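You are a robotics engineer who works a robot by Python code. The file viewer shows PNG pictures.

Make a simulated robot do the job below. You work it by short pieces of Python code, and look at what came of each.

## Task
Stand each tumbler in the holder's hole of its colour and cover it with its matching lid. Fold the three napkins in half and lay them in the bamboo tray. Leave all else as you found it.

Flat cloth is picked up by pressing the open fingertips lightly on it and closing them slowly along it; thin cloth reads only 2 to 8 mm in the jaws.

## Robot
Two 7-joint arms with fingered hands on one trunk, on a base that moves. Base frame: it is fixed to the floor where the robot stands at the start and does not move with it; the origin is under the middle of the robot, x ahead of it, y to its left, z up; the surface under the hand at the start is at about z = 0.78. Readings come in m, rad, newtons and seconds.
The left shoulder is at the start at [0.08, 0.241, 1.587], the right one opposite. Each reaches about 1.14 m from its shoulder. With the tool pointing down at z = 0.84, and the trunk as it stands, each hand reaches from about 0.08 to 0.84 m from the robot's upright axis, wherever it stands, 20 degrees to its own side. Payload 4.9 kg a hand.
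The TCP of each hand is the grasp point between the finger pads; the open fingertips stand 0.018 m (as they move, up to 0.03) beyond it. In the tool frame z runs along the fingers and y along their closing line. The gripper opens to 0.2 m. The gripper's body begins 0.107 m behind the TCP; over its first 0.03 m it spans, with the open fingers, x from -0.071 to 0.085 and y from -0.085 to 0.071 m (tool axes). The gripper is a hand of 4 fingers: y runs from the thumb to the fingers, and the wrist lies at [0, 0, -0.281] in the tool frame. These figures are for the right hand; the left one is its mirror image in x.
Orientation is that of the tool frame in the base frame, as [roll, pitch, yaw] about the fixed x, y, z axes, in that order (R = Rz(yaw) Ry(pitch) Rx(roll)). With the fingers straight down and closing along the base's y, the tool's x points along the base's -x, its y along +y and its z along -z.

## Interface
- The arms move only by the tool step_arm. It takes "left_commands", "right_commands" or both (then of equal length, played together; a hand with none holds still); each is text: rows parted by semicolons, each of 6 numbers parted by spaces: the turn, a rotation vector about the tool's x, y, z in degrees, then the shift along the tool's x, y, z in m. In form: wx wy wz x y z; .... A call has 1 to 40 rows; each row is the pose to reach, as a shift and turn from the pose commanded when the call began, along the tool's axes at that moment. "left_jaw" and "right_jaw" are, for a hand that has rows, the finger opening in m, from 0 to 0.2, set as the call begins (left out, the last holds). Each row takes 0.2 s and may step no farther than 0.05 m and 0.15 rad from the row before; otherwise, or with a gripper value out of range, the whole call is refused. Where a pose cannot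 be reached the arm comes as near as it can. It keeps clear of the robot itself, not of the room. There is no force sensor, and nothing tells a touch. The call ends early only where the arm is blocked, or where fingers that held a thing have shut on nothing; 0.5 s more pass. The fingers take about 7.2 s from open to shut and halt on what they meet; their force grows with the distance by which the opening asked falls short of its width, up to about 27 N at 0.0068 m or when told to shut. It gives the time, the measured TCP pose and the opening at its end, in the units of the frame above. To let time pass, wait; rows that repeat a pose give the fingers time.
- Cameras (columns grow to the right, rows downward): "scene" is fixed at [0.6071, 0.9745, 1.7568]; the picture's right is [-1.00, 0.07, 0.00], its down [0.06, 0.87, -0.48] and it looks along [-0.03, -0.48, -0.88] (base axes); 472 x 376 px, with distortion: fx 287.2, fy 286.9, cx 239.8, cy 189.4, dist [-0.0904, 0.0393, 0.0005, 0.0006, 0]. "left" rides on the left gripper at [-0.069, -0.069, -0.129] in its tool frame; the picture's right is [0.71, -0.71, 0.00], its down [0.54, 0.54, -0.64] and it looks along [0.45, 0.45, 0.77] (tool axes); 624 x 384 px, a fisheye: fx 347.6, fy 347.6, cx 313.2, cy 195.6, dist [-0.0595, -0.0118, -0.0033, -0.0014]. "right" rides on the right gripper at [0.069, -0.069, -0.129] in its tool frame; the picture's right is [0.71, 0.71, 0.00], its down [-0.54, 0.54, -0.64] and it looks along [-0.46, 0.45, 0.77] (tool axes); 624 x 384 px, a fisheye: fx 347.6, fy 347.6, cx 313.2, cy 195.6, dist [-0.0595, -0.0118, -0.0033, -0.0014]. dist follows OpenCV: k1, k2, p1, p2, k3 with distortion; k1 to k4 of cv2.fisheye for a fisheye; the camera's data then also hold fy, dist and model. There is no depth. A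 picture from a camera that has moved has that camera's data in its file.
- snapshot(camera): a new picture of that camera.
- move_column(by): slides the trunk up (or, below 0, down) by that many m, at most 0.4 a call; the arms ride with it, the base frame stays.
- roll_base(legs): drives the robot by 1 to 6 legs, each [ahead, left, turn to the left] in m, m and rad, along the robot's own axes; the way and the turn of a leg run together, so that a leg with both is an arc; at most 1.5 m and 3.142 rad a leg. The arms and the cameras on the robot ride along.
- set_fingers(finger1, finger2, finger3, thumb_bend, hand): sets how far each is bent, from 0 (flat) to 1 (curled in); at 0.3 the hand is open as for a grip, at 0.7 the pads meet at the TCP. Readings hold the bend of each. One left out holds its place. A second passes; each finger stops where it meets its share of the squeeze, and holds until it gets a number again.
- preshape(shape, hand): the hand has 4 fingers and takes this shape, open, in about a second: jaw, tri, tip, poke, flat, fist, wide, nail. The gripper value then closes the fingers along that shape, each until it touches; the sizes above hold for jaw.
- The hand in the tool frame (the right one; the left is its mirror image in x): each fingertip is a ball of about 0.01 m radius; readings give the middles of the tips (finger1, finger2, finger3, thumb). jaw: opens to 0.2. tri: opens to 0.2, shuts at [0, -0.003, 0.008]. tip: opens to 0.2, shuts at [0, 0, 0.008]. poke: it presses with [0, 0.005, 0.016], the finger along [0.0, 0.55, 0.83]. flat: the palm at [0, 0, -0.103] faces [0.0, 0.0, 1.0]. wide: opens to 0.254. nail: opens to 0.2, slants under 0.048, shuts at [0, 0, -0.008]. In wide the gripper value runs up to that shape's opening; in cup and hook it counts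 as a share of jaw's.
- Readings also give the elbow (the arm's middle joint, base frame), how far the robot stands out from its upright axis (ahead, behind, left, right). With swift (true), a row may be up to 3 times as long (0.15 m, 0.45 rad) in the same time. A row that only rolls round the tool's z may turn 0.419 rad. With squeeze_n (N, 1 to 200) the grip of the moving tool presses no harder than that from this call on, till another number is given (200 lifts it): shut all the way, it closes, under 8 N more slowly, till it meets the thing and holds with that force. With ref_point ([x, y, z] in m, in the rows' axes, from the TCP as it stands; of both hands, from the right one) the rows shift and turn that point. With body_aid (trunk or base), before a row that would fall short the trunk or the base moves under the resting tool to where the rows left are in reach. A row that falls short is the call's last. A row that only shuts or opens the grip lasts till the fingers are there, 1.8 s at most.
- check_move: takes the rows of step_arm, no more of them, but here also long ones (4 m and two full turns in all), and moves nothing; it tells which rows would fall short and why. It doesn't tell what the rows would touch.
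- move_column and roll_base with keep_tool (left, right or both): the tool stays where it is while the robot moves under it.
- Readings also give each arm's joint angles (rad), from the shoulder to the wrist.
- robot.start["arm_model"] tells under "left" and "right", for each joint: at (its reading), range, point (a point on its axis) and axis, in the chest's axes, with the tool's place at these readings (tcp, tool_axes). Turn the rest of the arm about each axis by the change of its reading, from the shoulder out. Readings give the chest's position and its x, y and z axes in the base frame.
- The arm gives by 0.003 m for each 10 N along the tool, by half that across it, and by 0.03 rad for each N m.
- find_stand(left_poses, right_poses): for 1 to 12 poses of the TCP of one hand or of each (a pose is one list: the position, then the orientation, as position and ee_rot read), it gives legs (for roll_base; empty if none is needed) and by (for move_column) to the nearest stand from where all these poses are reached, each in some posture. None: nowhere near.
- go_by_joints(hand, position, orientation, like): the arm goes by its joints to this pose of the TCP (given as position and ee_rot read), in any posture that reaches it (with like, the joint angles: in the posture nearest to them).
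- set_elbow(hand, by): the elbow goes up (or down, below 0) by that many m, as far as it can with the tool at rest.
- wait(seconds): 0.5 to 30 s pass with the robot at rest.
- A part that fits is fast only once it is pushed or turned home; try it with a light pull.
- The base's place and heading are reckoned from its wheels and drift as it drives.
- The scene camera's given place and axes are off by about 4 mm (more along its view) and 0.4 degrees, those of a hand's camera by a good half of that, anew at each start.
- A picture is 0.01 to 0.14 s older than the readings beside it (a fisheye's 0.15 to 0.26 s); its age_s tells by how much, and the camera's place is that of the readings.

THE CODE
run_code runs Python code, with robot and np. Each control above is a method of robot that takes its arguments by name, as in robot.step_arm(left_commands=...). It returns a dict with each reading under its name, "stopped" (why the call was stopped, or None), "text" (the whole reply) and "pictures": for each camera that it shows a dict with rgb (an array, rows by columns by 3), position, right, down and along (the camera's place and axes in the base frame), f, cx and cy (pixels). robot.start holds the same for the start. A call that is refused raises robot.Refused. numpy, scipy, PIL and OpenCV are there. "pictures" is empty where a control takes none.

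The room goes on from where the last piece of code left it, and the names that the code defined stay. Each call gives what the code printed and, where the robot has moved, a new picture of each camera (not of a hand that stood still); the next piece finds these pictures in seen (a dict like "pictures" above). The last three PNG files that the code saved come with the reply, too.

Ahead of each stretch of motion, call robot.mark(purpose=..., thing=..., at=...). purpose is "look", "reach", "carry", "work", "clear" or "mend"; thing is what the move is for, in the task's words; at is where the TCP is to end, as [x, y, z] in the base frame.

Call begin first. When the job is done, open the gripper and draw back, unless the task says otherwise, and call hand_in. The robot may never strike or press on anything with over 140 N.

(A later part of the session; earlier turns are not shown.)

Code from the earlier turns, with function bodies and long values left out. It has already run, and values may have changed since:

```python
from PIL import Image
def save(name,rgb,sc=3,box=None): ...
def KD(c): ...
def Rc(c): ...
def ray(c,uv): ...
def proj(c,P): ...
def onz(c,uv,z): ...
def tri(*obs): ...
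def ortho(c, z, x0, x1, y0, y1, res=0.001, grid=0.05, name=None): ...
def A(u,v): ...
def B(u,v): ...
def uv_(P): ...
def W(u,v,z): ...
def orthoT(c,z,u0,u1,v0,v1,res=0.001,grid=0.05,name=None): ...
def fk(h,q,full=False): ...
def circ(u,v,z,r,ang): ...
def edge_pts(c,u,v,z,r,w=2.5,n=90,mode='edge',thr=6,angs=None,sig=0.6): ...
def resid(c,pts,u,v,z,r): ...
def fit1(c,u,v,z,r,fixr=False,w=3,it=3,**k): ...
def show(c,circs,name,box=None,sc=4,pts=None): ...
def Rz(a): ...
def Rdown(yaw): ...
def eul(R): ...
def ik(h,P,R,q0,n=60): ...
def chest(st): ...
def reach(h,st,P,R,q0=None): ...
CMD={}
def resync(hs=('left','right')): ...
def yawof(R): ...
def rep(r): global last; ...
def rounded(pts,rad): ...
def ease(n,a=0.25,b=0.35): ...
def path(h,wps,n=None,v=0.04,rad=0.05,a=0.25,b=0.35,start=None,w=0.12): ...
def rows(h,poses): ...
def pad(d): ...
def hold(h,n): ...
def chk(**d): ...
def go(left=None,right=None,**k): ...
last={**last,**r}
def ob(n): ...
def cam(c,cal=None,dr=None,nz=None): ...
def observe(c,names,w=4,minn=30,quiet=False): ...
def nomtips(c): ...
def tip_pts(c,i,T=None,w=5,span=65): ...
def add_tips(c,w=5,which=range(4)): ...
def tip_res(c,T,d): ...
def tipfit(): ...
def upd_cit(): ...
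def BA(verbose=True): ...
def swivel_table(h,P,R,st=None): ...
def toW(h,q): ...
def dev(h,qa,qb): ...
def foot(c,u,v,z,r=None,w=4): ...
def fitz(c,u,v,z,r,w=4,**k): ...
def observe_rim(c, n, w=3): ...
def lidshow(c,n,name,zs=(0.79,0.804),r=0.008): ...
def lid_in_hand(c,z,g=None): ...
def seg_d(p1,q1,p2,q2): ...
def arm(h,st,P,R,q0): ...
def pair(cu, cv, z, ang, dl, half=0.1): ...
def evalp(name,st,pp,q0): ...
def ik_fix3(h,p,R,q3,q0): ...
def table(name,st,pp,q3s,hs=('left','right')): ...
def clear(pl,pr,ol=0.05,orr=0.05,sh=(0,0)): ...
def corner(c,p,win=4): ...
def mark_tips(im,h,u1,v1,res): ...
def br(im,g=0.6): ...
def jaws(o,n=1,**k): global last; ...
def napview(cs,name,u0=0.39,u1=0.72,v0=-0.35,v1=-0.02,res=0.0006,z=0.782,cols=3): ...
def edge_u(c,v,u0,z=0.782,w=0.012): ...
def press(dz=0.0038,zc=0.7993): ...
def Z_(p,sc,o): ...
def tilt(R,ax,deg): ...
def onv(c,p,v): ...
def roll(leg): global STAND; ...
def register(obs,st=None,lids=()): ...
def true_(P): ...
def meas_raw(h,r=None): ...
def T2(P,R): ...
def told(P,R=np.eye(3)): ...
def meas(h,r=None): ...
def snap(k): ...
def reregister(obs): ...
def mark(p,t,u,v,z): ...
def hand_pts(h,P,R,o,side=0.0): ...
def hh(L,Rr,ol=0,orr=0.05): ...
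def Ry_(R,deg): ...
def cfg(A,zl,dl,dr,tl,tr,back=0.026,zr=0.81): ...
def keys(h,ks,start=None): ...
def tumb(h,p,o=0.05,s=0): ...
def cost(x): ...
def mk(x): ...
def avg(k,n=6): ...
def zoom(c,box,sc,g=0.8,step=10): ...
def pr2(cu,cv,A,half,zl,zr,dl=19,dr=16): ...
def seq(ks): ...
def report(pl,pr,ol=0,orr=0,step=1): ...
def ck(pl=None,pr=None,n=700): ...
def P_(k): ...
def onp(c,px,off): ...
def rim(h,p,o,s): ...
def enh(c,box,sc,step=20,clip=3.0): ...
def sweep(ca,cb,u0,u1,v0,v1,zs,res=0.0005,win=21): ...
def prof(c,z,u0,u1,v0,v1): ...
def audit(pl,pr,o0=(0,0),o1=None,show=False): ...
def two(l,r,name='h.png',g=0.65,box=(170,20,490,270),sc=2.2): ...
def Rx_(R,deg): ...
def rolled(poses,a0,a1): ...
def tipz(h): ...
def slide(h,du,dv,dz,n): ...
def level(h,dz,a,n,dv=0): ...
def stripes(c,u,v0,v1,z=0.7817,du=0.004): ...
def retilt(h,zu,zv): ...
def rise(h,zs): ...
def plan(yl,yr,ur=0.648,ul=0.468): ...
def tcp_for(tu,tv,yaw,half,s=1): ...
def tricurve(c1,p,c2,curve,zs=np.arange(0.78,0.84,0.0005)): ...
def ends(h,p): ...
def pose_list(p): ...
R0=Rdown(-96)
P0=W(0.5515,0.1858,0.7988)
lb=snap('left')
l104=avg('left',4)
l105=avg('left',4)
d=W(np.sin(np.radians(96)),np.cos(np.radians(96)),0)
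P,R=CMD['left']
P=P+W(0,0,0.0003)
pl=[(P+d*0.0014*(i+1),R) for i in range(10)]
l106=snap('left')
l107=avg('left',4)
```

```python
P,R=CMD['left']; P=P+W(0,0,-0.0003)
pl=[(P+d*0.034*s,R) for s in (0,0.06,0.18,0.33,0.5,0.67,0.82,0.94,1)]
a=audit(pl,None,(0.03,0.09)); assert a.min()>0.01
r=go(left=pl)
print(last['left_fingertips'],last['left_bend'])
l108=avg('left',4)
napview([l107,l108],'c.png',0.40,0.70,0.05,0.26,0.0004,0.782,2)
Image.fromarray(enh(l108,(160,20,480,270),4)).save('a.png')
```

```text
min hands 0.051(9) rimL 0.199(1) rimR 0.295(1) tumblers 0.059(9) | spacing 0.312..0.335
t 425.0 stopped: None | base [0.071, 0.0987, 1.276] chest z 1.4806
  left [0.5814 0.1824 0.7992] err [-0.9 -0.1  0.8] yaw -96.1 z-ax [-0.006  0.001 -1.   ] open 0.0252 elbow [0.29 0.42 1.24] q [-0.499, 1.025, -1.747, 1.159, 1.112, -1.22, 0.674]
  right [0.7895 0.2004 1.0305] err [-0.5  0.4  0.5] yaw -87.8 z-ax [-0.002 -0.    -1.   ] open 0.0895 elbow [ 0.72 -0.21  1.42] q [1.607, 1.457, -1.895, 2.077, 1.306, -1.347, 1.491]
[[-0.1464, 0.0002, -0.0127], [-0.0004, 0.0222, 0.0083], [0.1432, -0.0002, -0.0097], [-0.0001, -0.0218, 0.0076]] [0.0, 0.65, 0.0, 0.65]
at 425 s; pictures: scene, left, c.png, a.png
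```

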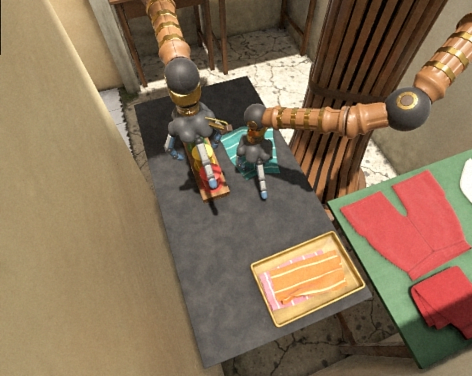

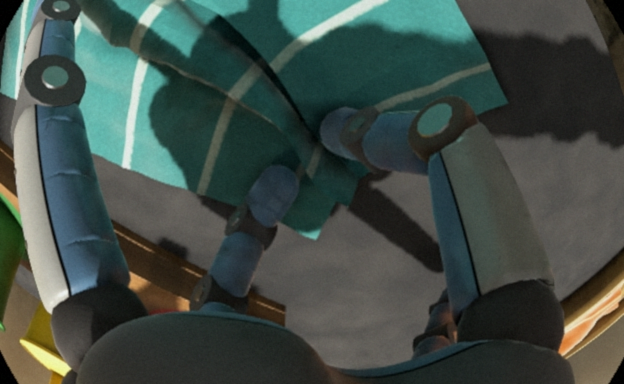

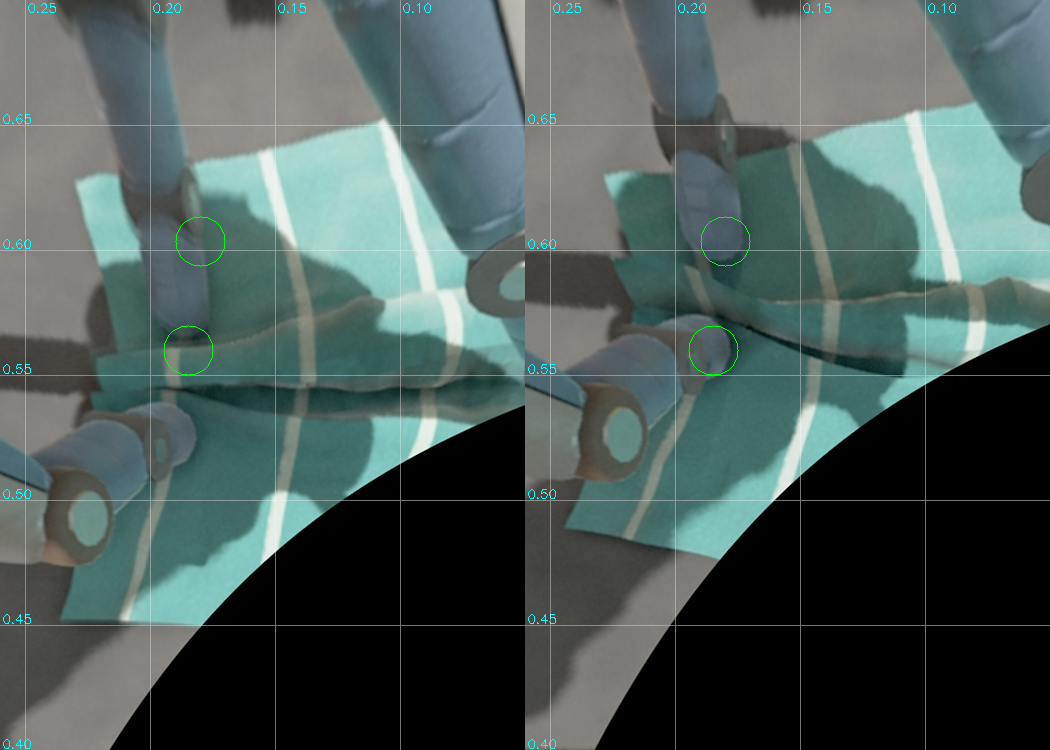

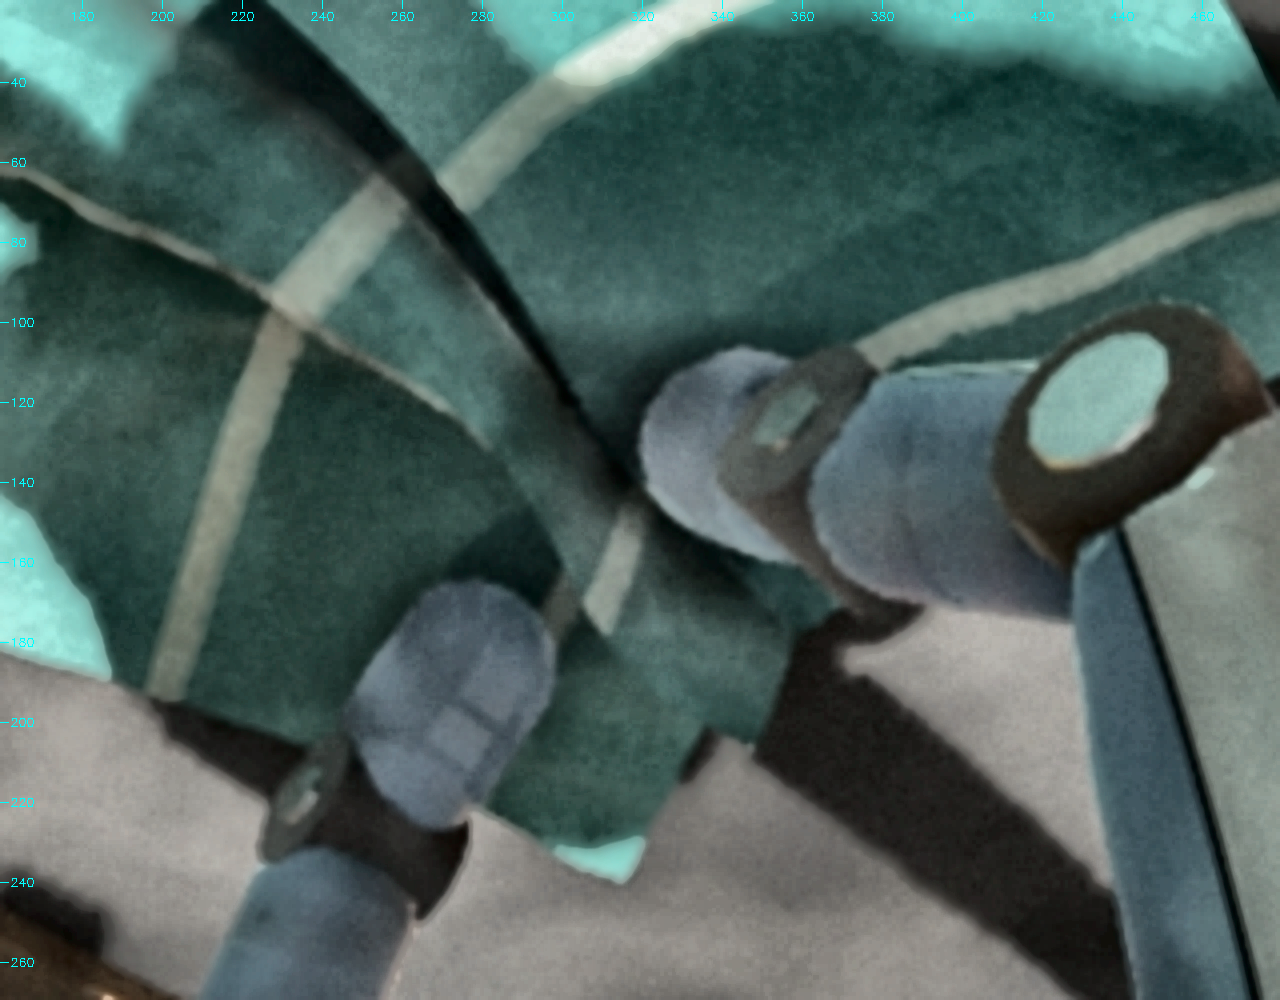

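```python
mark('mend','teal napkin: spread its end flat',0.570,0.1835,0.7982)
pl=rolled(keys('left',[(1,0.582,0.1825,0.7982,-96,0),(17,0.570,0.1838,0.7982,-96,0)]),0.6,0.45)
a=audit(pl,None,(0.03,0.09),(0.135,0.09)); assert a.min()>0.01
r=go(left=pl,left_jaw=0.135,squeeze_n=6)
print(last['left_fingertips'],last['left_bend'])
l109=avg('left',4)
napview([l108,l109],'c.png',0.40,0.70,0.05,0.26,0.0004,0.782,2)
Image.fromarray(enh(l109,(120,0,520,290),3)).save('a.png')
```

```text
min hands 0.048(1) rimL 0.201(17) rimR 0.295(1) tumblers 0.054(11) | spacing 0.312..0.320
t 428.8 stopped: None | base [0.071, 0.0987, 1.276] chest z 1.4806
  left [0.5707 0.1835 0.7989] err [ 0.7 -0.3  0.7] yaw -96.1 z-ax [-0.004 -0.002 -1.   ] open 0.1352 elbow [0.28 0.43 1.24] q [-0.469, 1.018, -1.761, 1.208, 1.091, -1.227, 0.698]
  right [0.7897 0.2005 1.0303] err [-0.3  0.5  0.3] yaw -87.8 z-ax [-0.004 -0.    -1.   ] open 0.0895 elbow [ 0.72 -0.21  1.42] q [1.607, 1.457, -1.895, 2.079, 1.306, -1.347, 1.492]
[[-0.1464, 0.0002, -0.0127], [-0.0007, 0.0774, 0.0081], [0.144, 0.0002, -0.0105], [0.0004, -0.0769, 0.0074]] [0.0, 0.43, 0.0, 0.43]
at 429 s; pictures: scene, left, c.png, a.png
```

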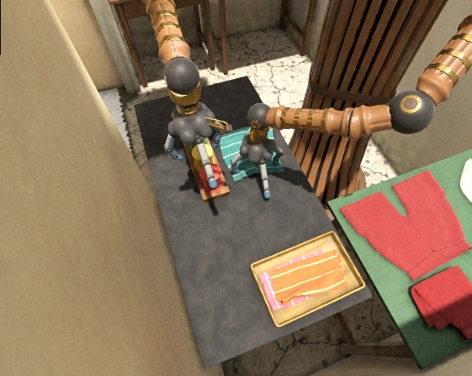

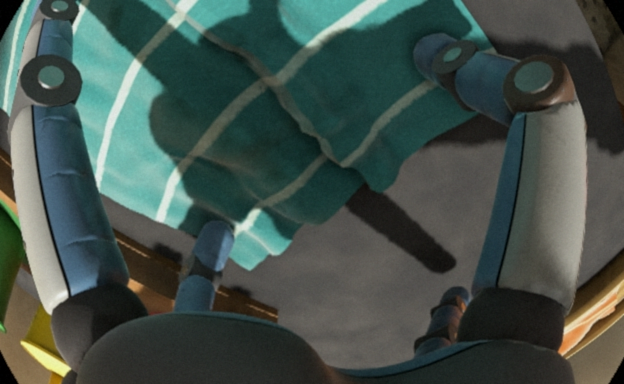

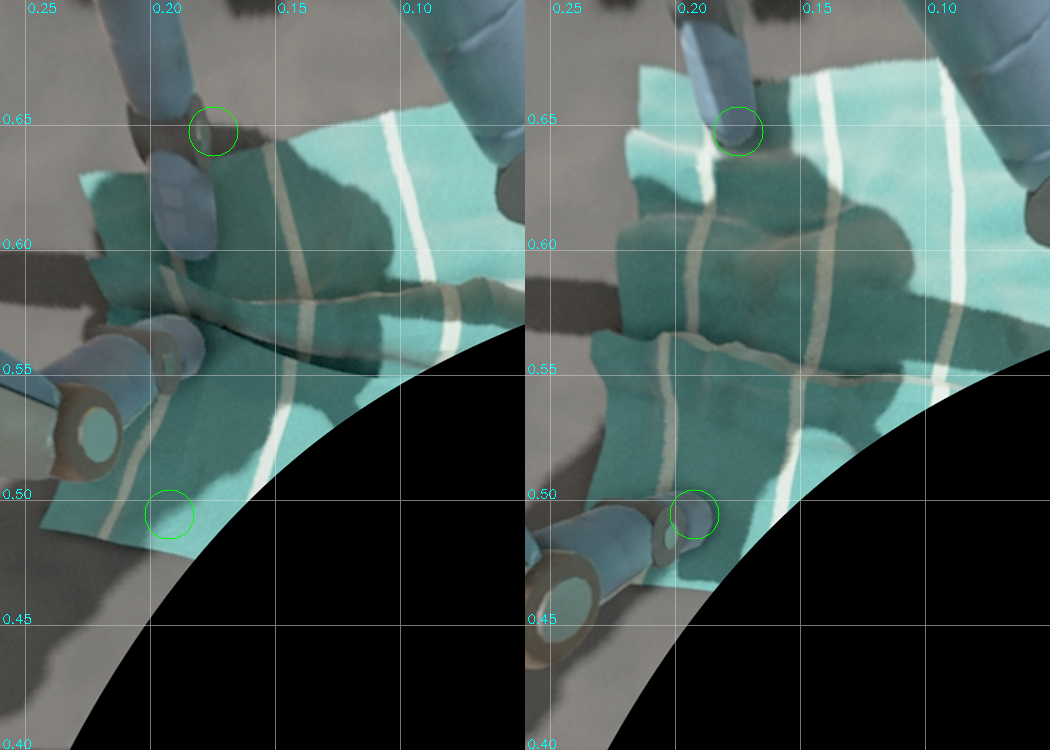

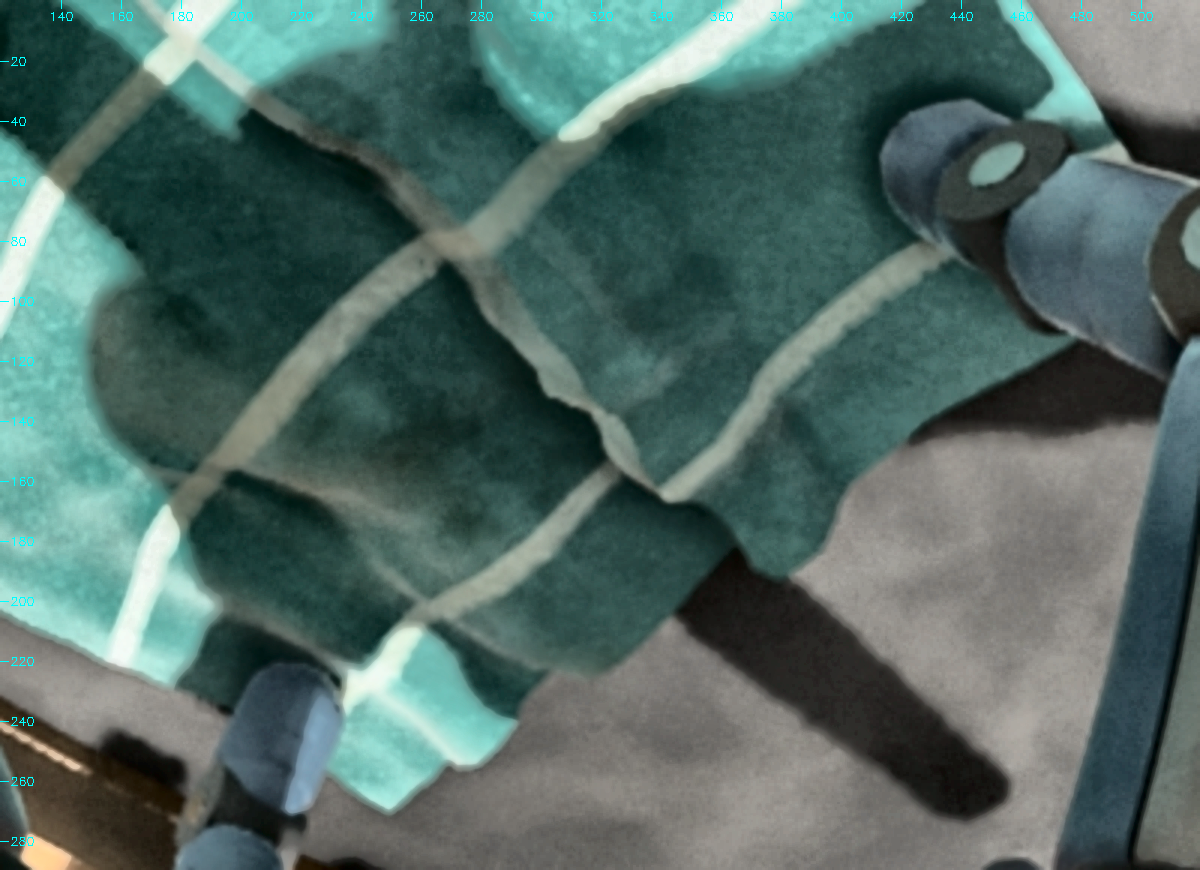

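```python
mark('reach','teal napkin: its midline',0.566,0.1855,0.7986)
pl=rolled(keys('left',[(3,0.570,0.184,0.811,-96,0),(14,0.566,0.1855,0.811,-98,0),(17,0.566,0.1855,0.8035,-98,0)]),0.45,0.6)
r=go(left=pl,left_jaw=0.042,squeeze_n=6)
l110=avg('left',4)
napview([l109,l110],'c.png',0.40,0.70,0.05,0.26,0.0004,0.782,2)
Image.fromarray(enh(l110,(160,20,480,270),4)).save('a.png')
```

```text
t 432.6 stopped: None | base [0.071, 0.0987, 1.276] chest z 1.4807
  left [0.5656 0.1851 0.8038] err [-0.4 -0.4  0.3] yaw -97.6 z-ax [-0.014 -0.002 -1.   ] open 0.0431 elbow [0.28 0.43 1.24] q [-0.459, 1.026, -1.77, 1.229, 1.103, -1.237, 0.679]
  right [0.7897 0.2005 1.0303] err [-0.3  0.5  0.3] yaw -87.8 z-ax [-0.004 -0.    -1.   ] open 0.0895 elbow [ 0.72 -0.21  1.42] q [1.607, 1.457, -1.895, 2.079, 1.306, -1.347, 1.492]
at 433 s; pictures: scene, left, c.png, a.png
```

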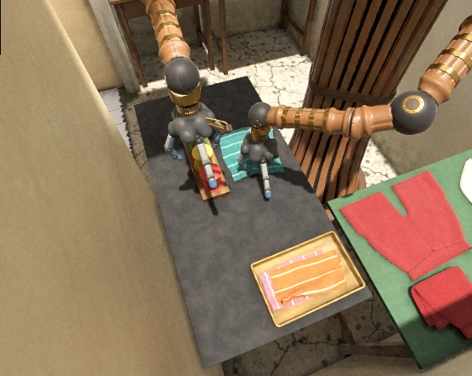

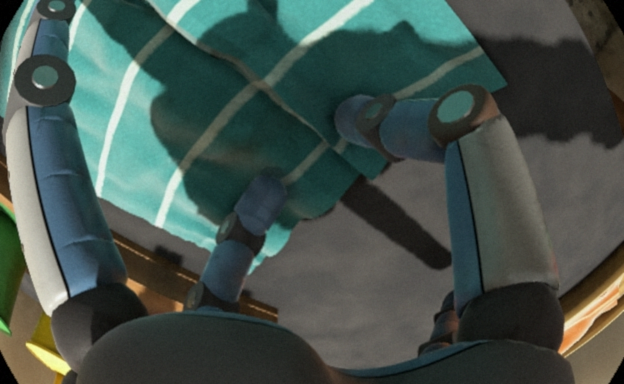

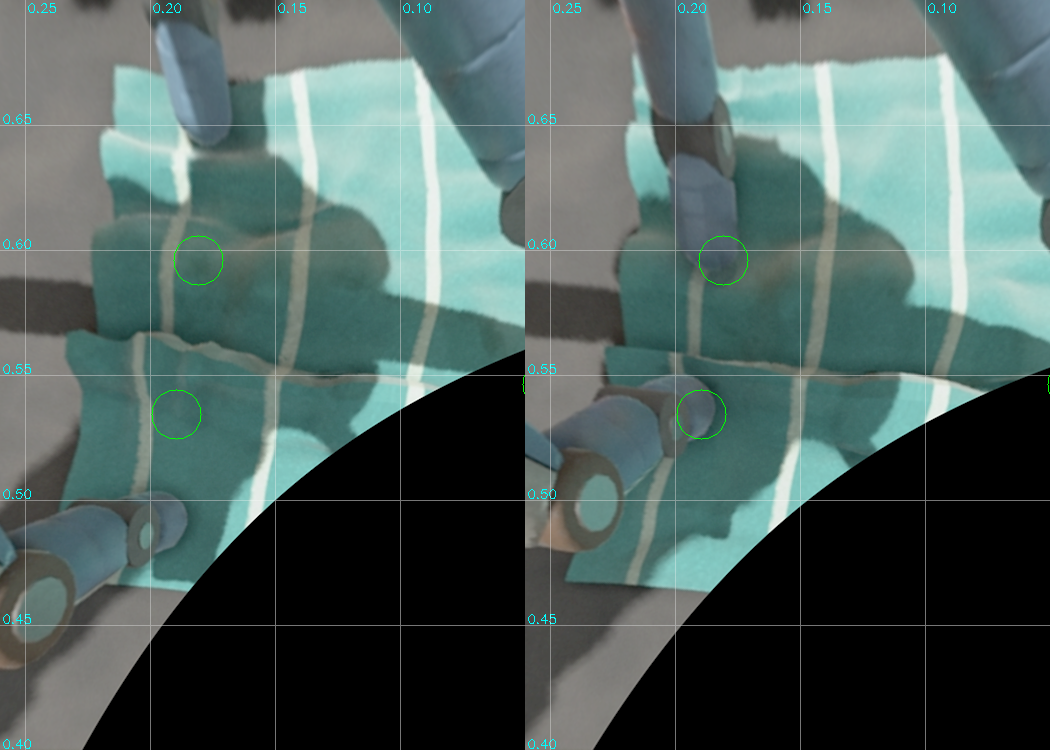

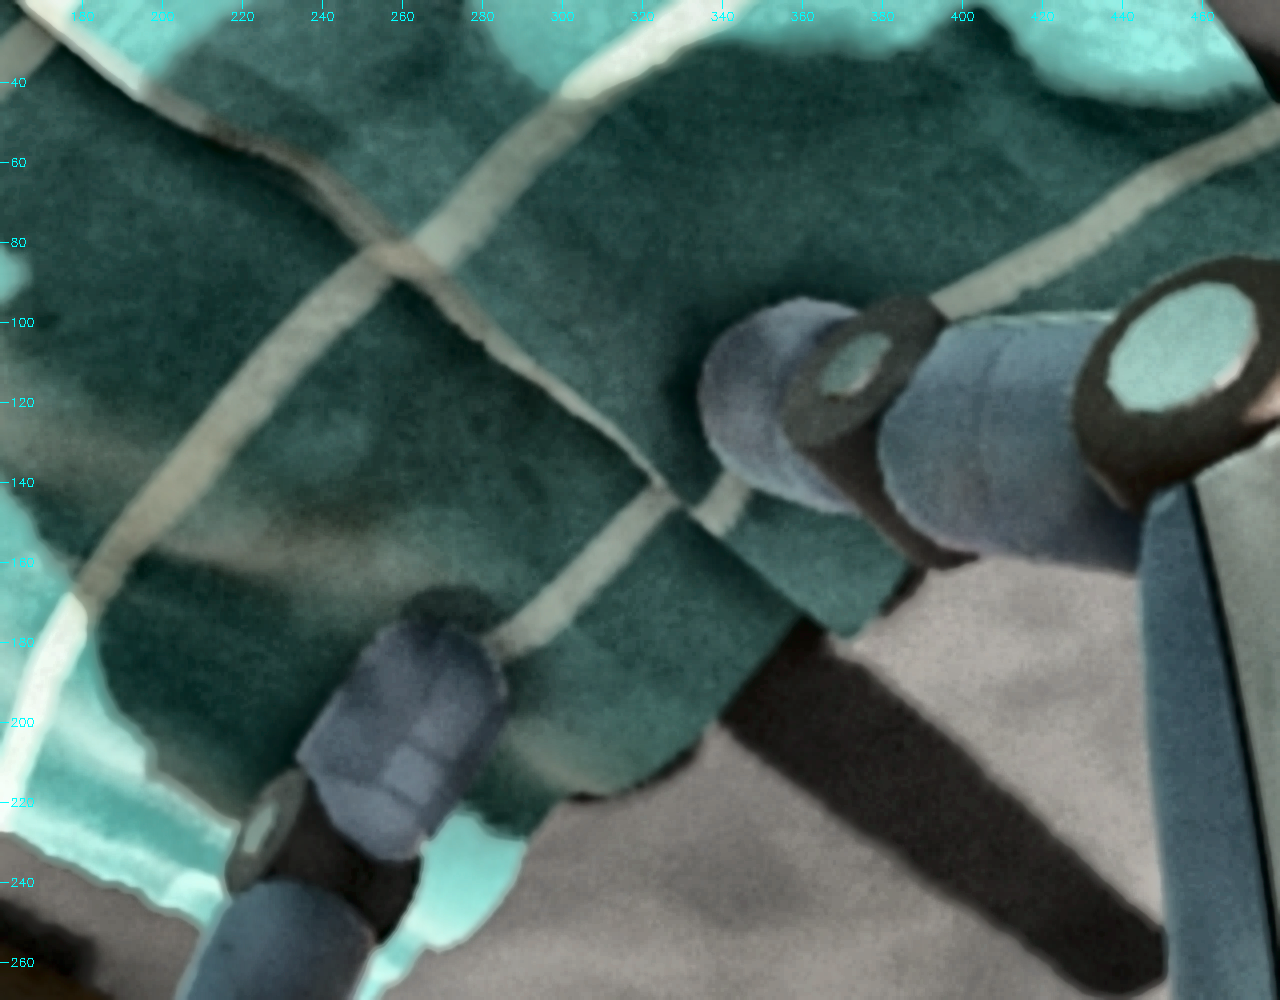

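```python
d=W(np.sin(np.radians(98)),np.cos(np.radians(98)),0)
P,R=CMD['left']
pl=[(P-d*0.009*s+W(0,0,z),R) for s,z in((0.3,0.002),(0.7,0.003),(1,0.002),(1,-0.002),(1,-0.0048))]
r=go(left=pl,left_jaw=0.061,squeeze_n=6)
lb=snap('left')
mark('work','teal napkin: gather and pinch its midline',0.545,0.188,0.7987)
P,R=CMD['left']; pl=[(P-d*0.0013*(i+1),R) for i in range(8)]
r=go(left=pl,left_jaw=0,squeeze_n=6)
print(last['left_fingertips'],last['left_bend'])
l111=snap('left')
if last['left_bend'][0]<0.1 and last['left_opening']>0.022:
    r=go(left=hold('left',1),left_jaw=round(last['left_opening']-0.004,4)); print(last['left_fingertips'],last['left_bend'])
l112=avg('left',4)
napview([lb,l112],'c.png',0.40,0.70,0.05,0.26,0.0004,0.782,2)
Image.fromarray(np.hstack([enh(c,(200,60,420,250),2) for c in(lb,l111,l112)])).save('a.png')
```

```text
t 433.8 stopped: None | base [0.071, 0.0987, 1.276] chest z 1.4807
  left [0.5575 0.1863 0.7994] err [ 0.4 -0.5  0.7] yaw -98.1 z-ax [-0.014 -0.002 -1.   ] open 0.0623 elbow [0.28 0.44 1.24] q [-0.442, 1.018, -1.778, 1.25, 1.089, -1.237, 0.681]
  right [0.7898 0.2004 1.0303] err [-0.2  0.4  0.3] yaw -87.8 z-ax [-0.004 -0.    -1.   ] open 0.0895 elbow [ 0.72 -0.21  1.42] q [1.607, 1.457, -1.895, 2.077, 1.306, -1.347, 1.491]
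t 435.8 stopped: None | base [0.071, 0.0987, 1.276] chest z 1.4808
  left [0.5474 0.1879 0.7994] err [ 0.6 -0.3  0.7] yaw -98.1 z-ax [-0.011 -0.002 -1.   ] open 0.0285 elbow [0.27 0.45 1.24] q [-0.414, 1.011, -1.791, 1.29, 1.07, -1.243, 0.702]
  right [0.7897 0.2004 1.0303] err [-0.3  0.4  0.3] yaw -87.8 z-ax [-0.004 -0.    -1.   ] open 0.0895 elbow [ 0.72 -0.21  1.42] q [1.607, 1.457, -1.895, 2.077, 1.306, -1.347, 1.491]
[[-0.1456, -0.0004, -0.0142], [0.0, 0.0301, 0.0087], [0.1462, 0.0, -0.0132], [-0.0003, -0.0173, 0.0078]] [0.0, 0.62, 0.0, 0.67]
t 436.7 stopped: None | base [0.0711, 0.0987, 1.276] chest z 1.4805
  left [0.5472 0.1883 0.8   ] err [0.4 0.1 1.3] yaw -98.1 z-ax [-0.009 -0.003 -1.   ] open 0.0214 elbow [0.28 0.45 1.24] q [-0.414, 1.023, -1.808, 1.297, 1.08, -1.232, 0.71]
  right [0.7897 0.2004 1.0301] err [-0.3  0.4  0.1] yaw -87.8 z-ax [-0.004 -0.    -1.   ] open 0.0895 elbow [ 0.72 -0.21  1.42] q [1.607, 1.457, -1.895, 2.077, 1.306, -1.347, 1.491]
[[-0.1456, -0.0004, -0.0142], [-0.0001, 0.0191, 0.009], [0.1462, 0.0, -0.0132], [0.0002, -0.0236, 0.0076]] [0.0, 0.66, 0.0, 0.65]
at 437 s; pictures: scene, left, c.png, a.png
```

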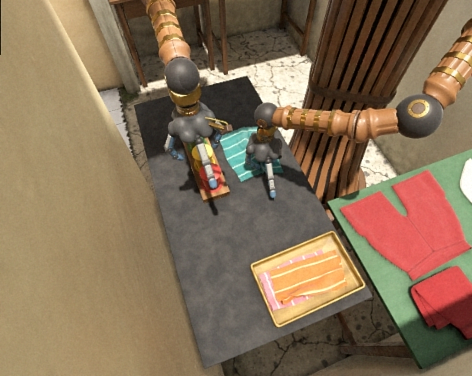

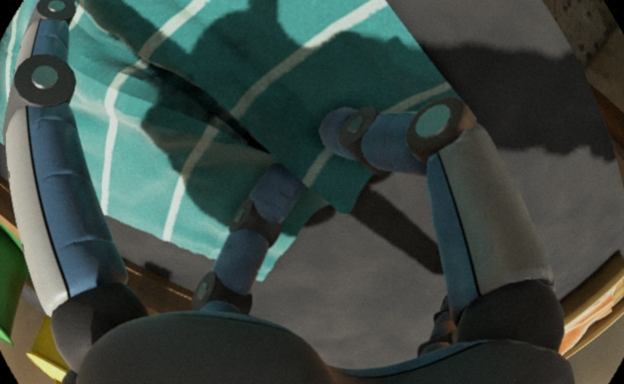

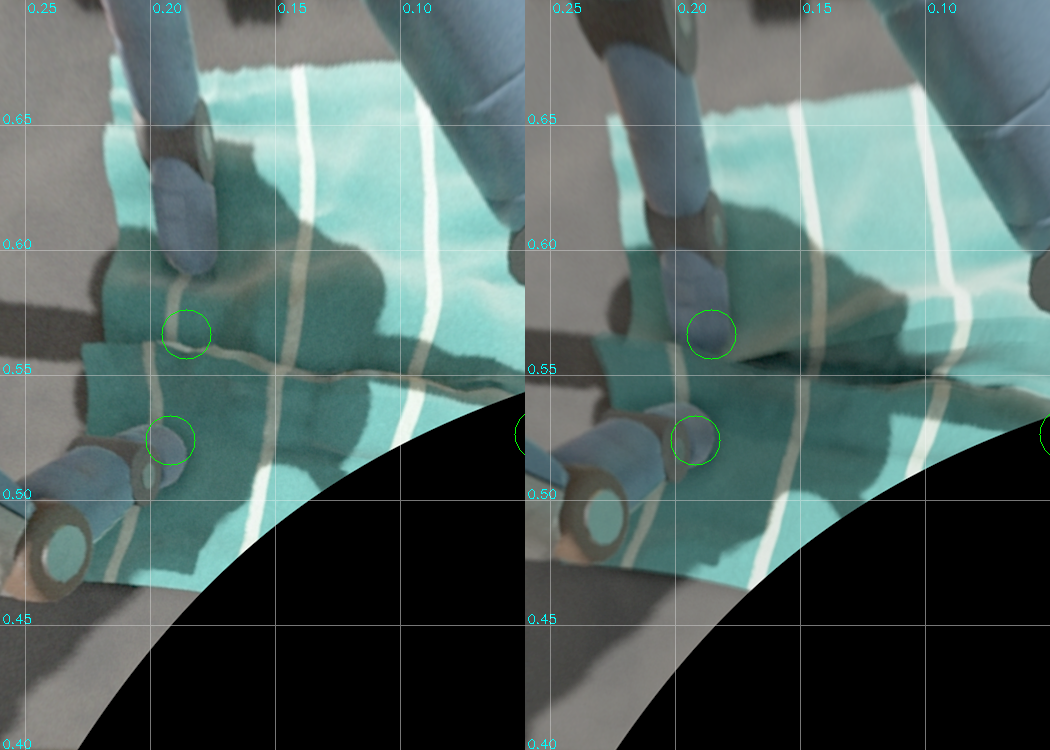

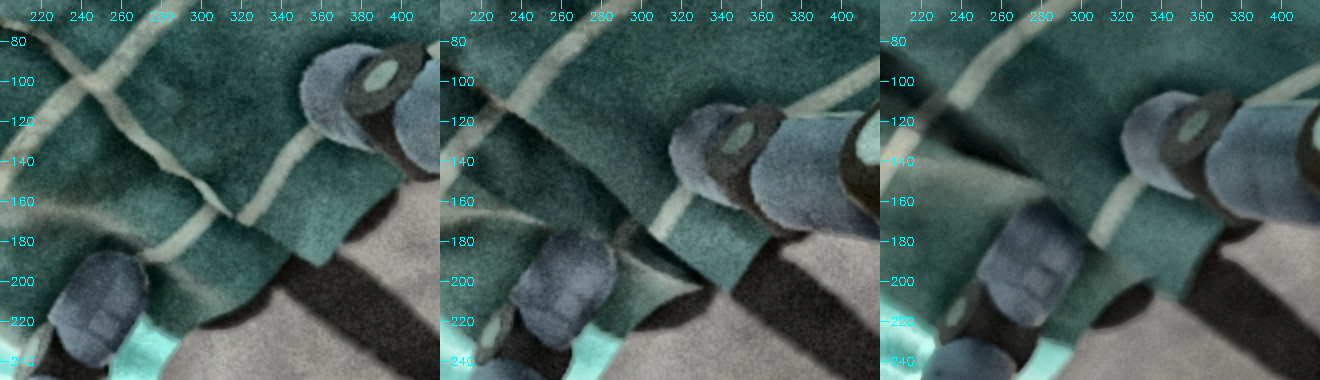

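```python
r=go(left=hold('left',2),left_jaw=0.012,squeeze_n=6)
print(last['left_fingertips'],last['left_bend'])
l113=avg('left',4)
Image.fromarray(enh(l113,(200,60,420,250),5)).save('a.png')
napview([l112,l113],'c.png',0.40,0.70,0.05,0.26,0.0004,0.782,2)
```

```text
t 438.9 stopped: None | base [0.071, 0.0987, 1.276] chest z 1.4805
  left [0.5464 0.1882 0.7987] err [-0.3 -0.   0. ] yaw -98.1 z-ax [-0.014 -0.001 -1.   ] open 0.0134 elbow [0.28 0.45 1.24] q [-0.417, 1.023, -1.808, 1.29, 1.086, -1.232, 0.707]
  right [0.7897 0.2005 1.0303] err [-0.3  0.5  0.3] yaw -87.8 z-ax [-0.004 -0.    -1.   ] open 0.0895 elbow [ 0.72 -0.21  1.42] q [1.607, 1.457, -1.895, 2.079, 1.306, -1.347, 1.491]
[[-0.1439, 0.0, -0.0113], [-0.0006, 0.0116, 0.0059], [0.1431, 0.0001, -0.0111], [0.0, -0.014, 0.0066]] [0.0, 0.7, 0.0, 0.67]
at 439 s; pictures: scene, left, a.png, c.png
```

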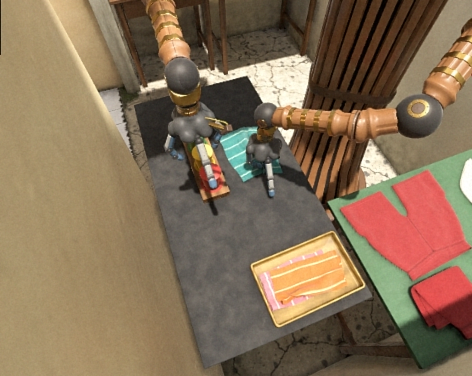

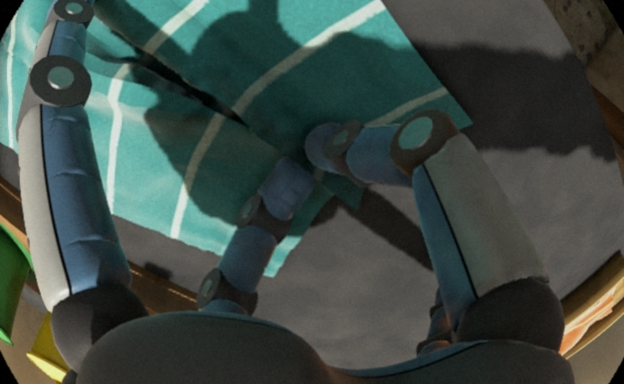

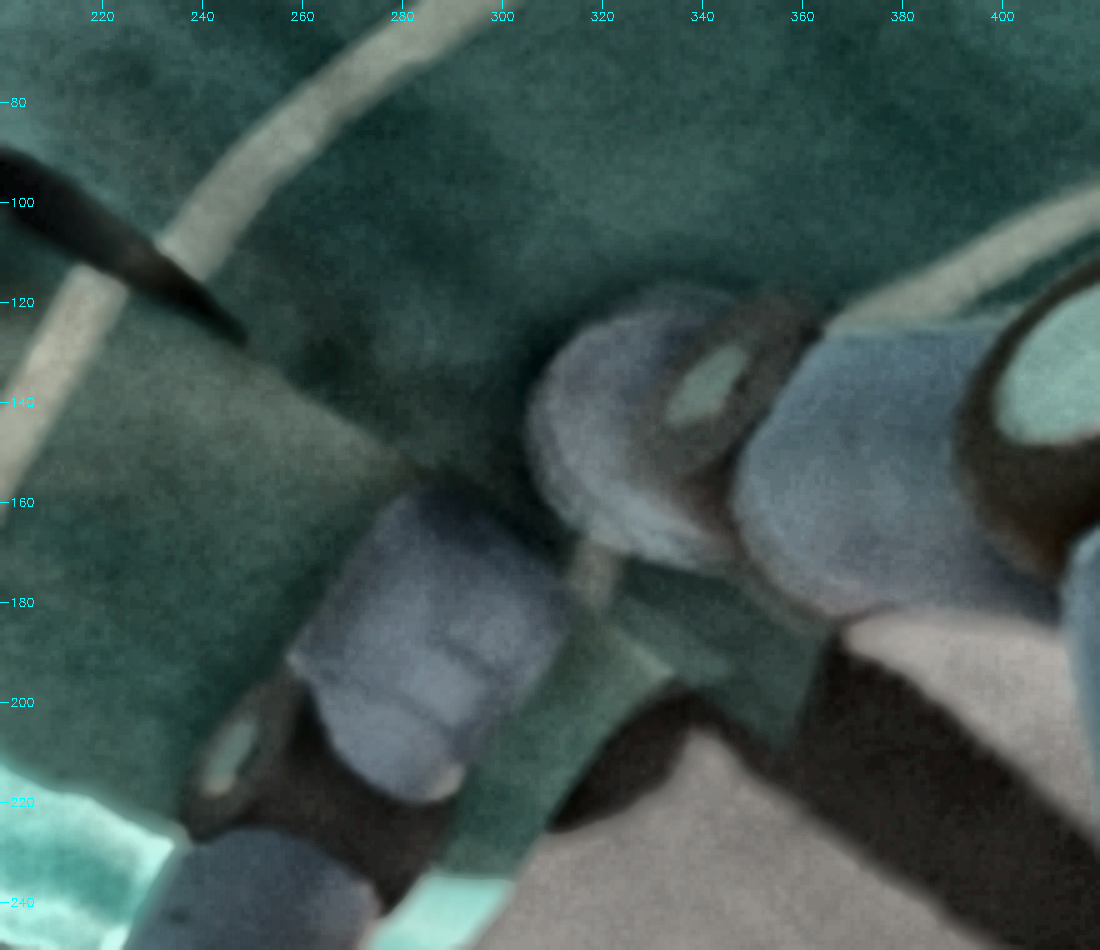

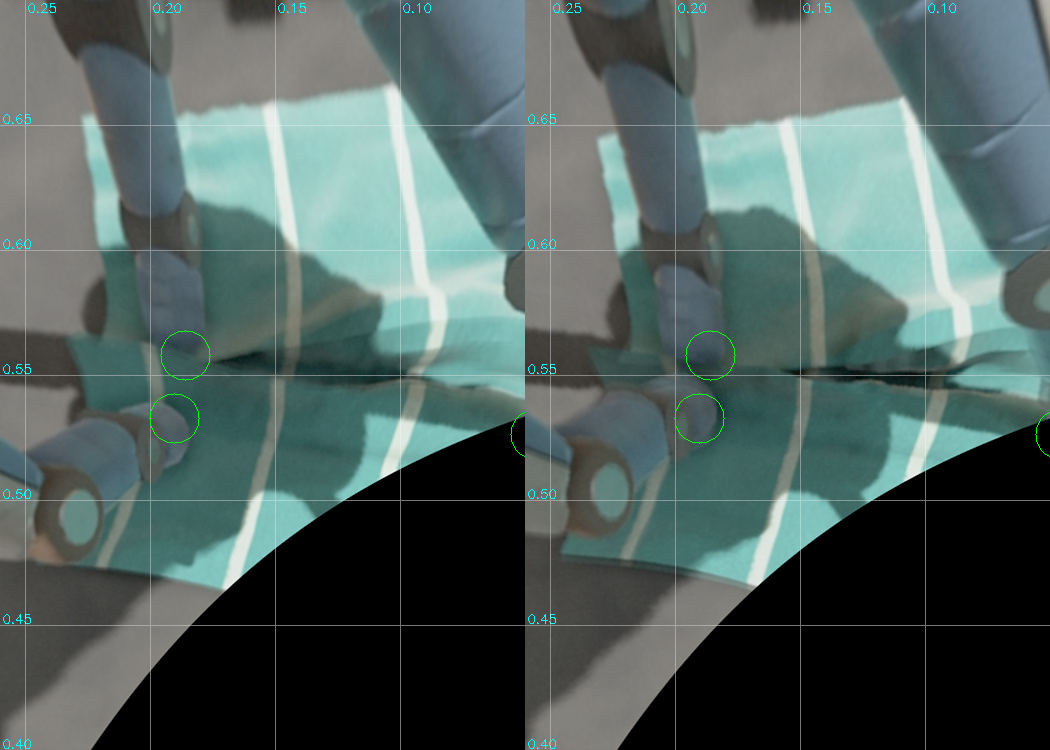

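```python
r=go(left=hold('left',3),left_jaw=0,squeeze_n=6)
print(last['left_fingertips'],last['left_bend'])
if last['left_bend'][0]<0.2:
    r=rep(robot.wait(seconds=1.0)); print(last['left_fingertips'],last['left_bend'])
l114=avg('left',4)
Image.fromarray(enh(l114,(200,60,420,250),5)).save('a.png')
```

```text
t 440.2 stopped: None | base [0.071, 0.0987, 1.276] chest z 1.4805
  left [0.5467 0.1882 0.7988] err [-0.1  0.   0.1] yaw -98.1 z-ax [-0.014 -0.001 -1.   ] open 0.0127 elbow [0.28 0.45 1.24] q [-0.417, 1.023, -1.806, 1.29, 1.086, -1.234, 0.707]
  right [0.7897 0.2005 1.0303] err [-0.3  0.5  0.3] yaw -87.8 z-ax [-0.004 -0.    -1.   ] open 0.0895 elbow [ 0.72 -0.21  1.42] q [1.607, 1.457, -1.895, 2.079, 1.306, -1.347, 1.491]
[[-0.1157, -0.0003, 0.0062], [0.0004, 0.0093, 0.0039], [0.1162, 0.0, 0.0062], [-0.0005, -0.0109, 0.0059]] [0.25, 0.71, 0.26, 0.68]
at 440 s; pictures: scene, a.png
```

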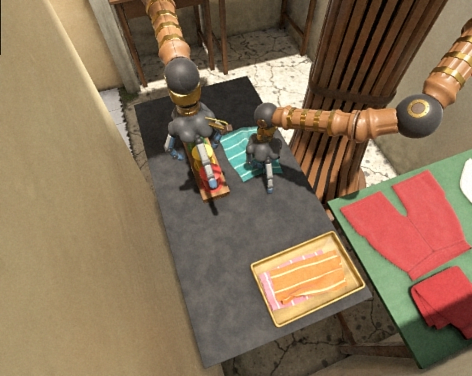

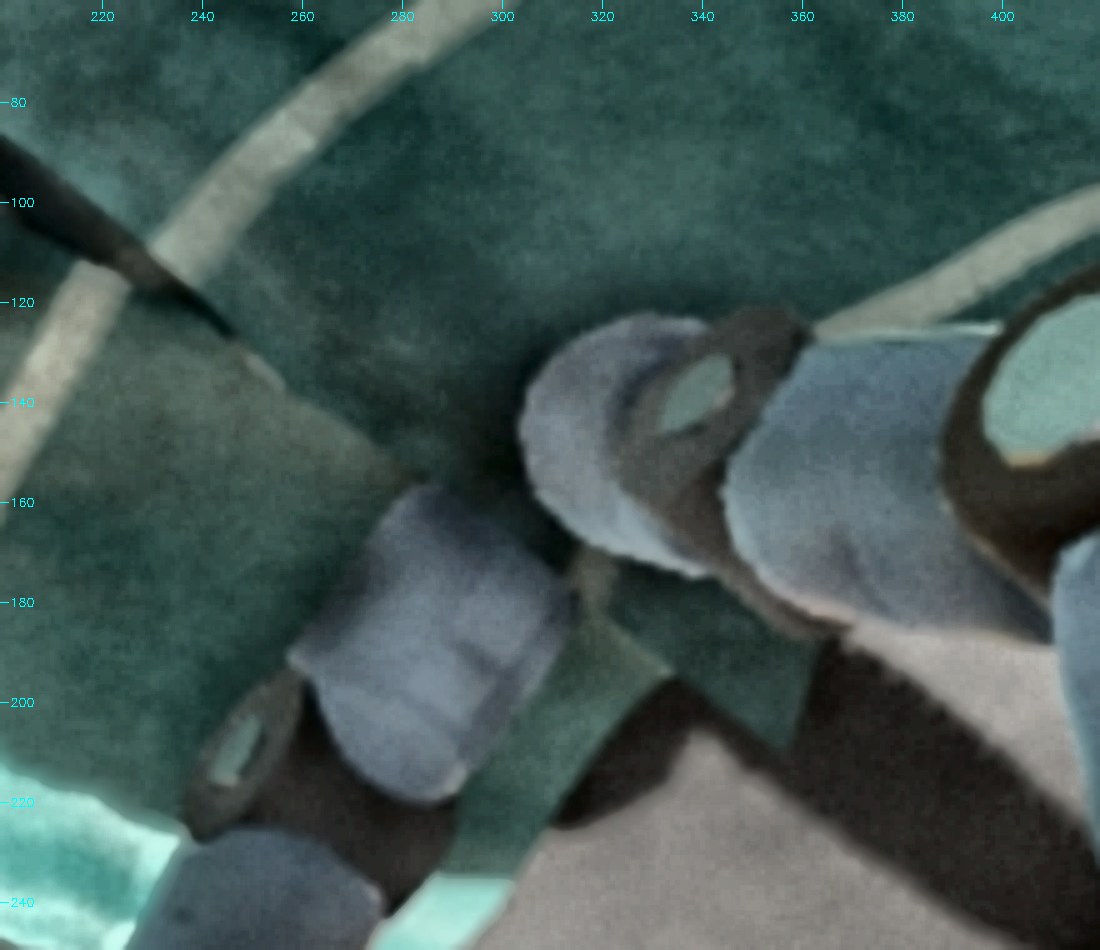

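```python
mark('carry','teal napkin: draw it within the right hand reach',0.555,0.34,0.83)
pl=rise('left',[0.001,0.0025,0.005,0.009,0.015,0.023,0.031,0.037,0.040])
r=go(left=pl)
print(last['left_fingertips'],last['left_bend'])
l115=avg('left',4); s49=avg('scene',6)
Image.fromarray(enh(l115,(140,0,500,270),4)).save('a.png')
napview([l115,s49],'c.png',0.38,0.72,-0.07,0.30,0.0005,0.782,2)
Image.fromarray(enh(s49,(205,110,305,200),10)).save('b.png')
```

```text
t 442.4 stopped: None | base [0.071, 0.0987, 1.276] chest z 1.4805
  left [0.5471 0.1883 0.839 ] err [0.3 0.1 0.3] yaw -98.1 z-ax [-0.014 -0.001 -1.   ] open 0.0126 elbow [0.28 0.46 1.25] q [-0.386, 1.056, -1.782, 1.379, 1.094, -1.3, 0.735]
  right [0.7897 0.2005 1.0303] err [-0.3  0.5  0.3] yaw -87.8 z-ax [-0.004 -0.    -1.   ] open 0.0895 elbow [ 0.72 -0.21  1.42] q [1.607, 1.457, -1.895, 2.079, 1.306, -1.347, 1.491]
[[-0.116, -0.0001, 0.0072], [0.0004, 0.0093, 0.0039], [0.1162, 0.0, 0.0062], [-0.0005, -0.0109, 0.0059]] [0.26, 0.71, 0.26, 0.68]
at 442 s; pictures: scene, left, a.png, c.png, b.png
```

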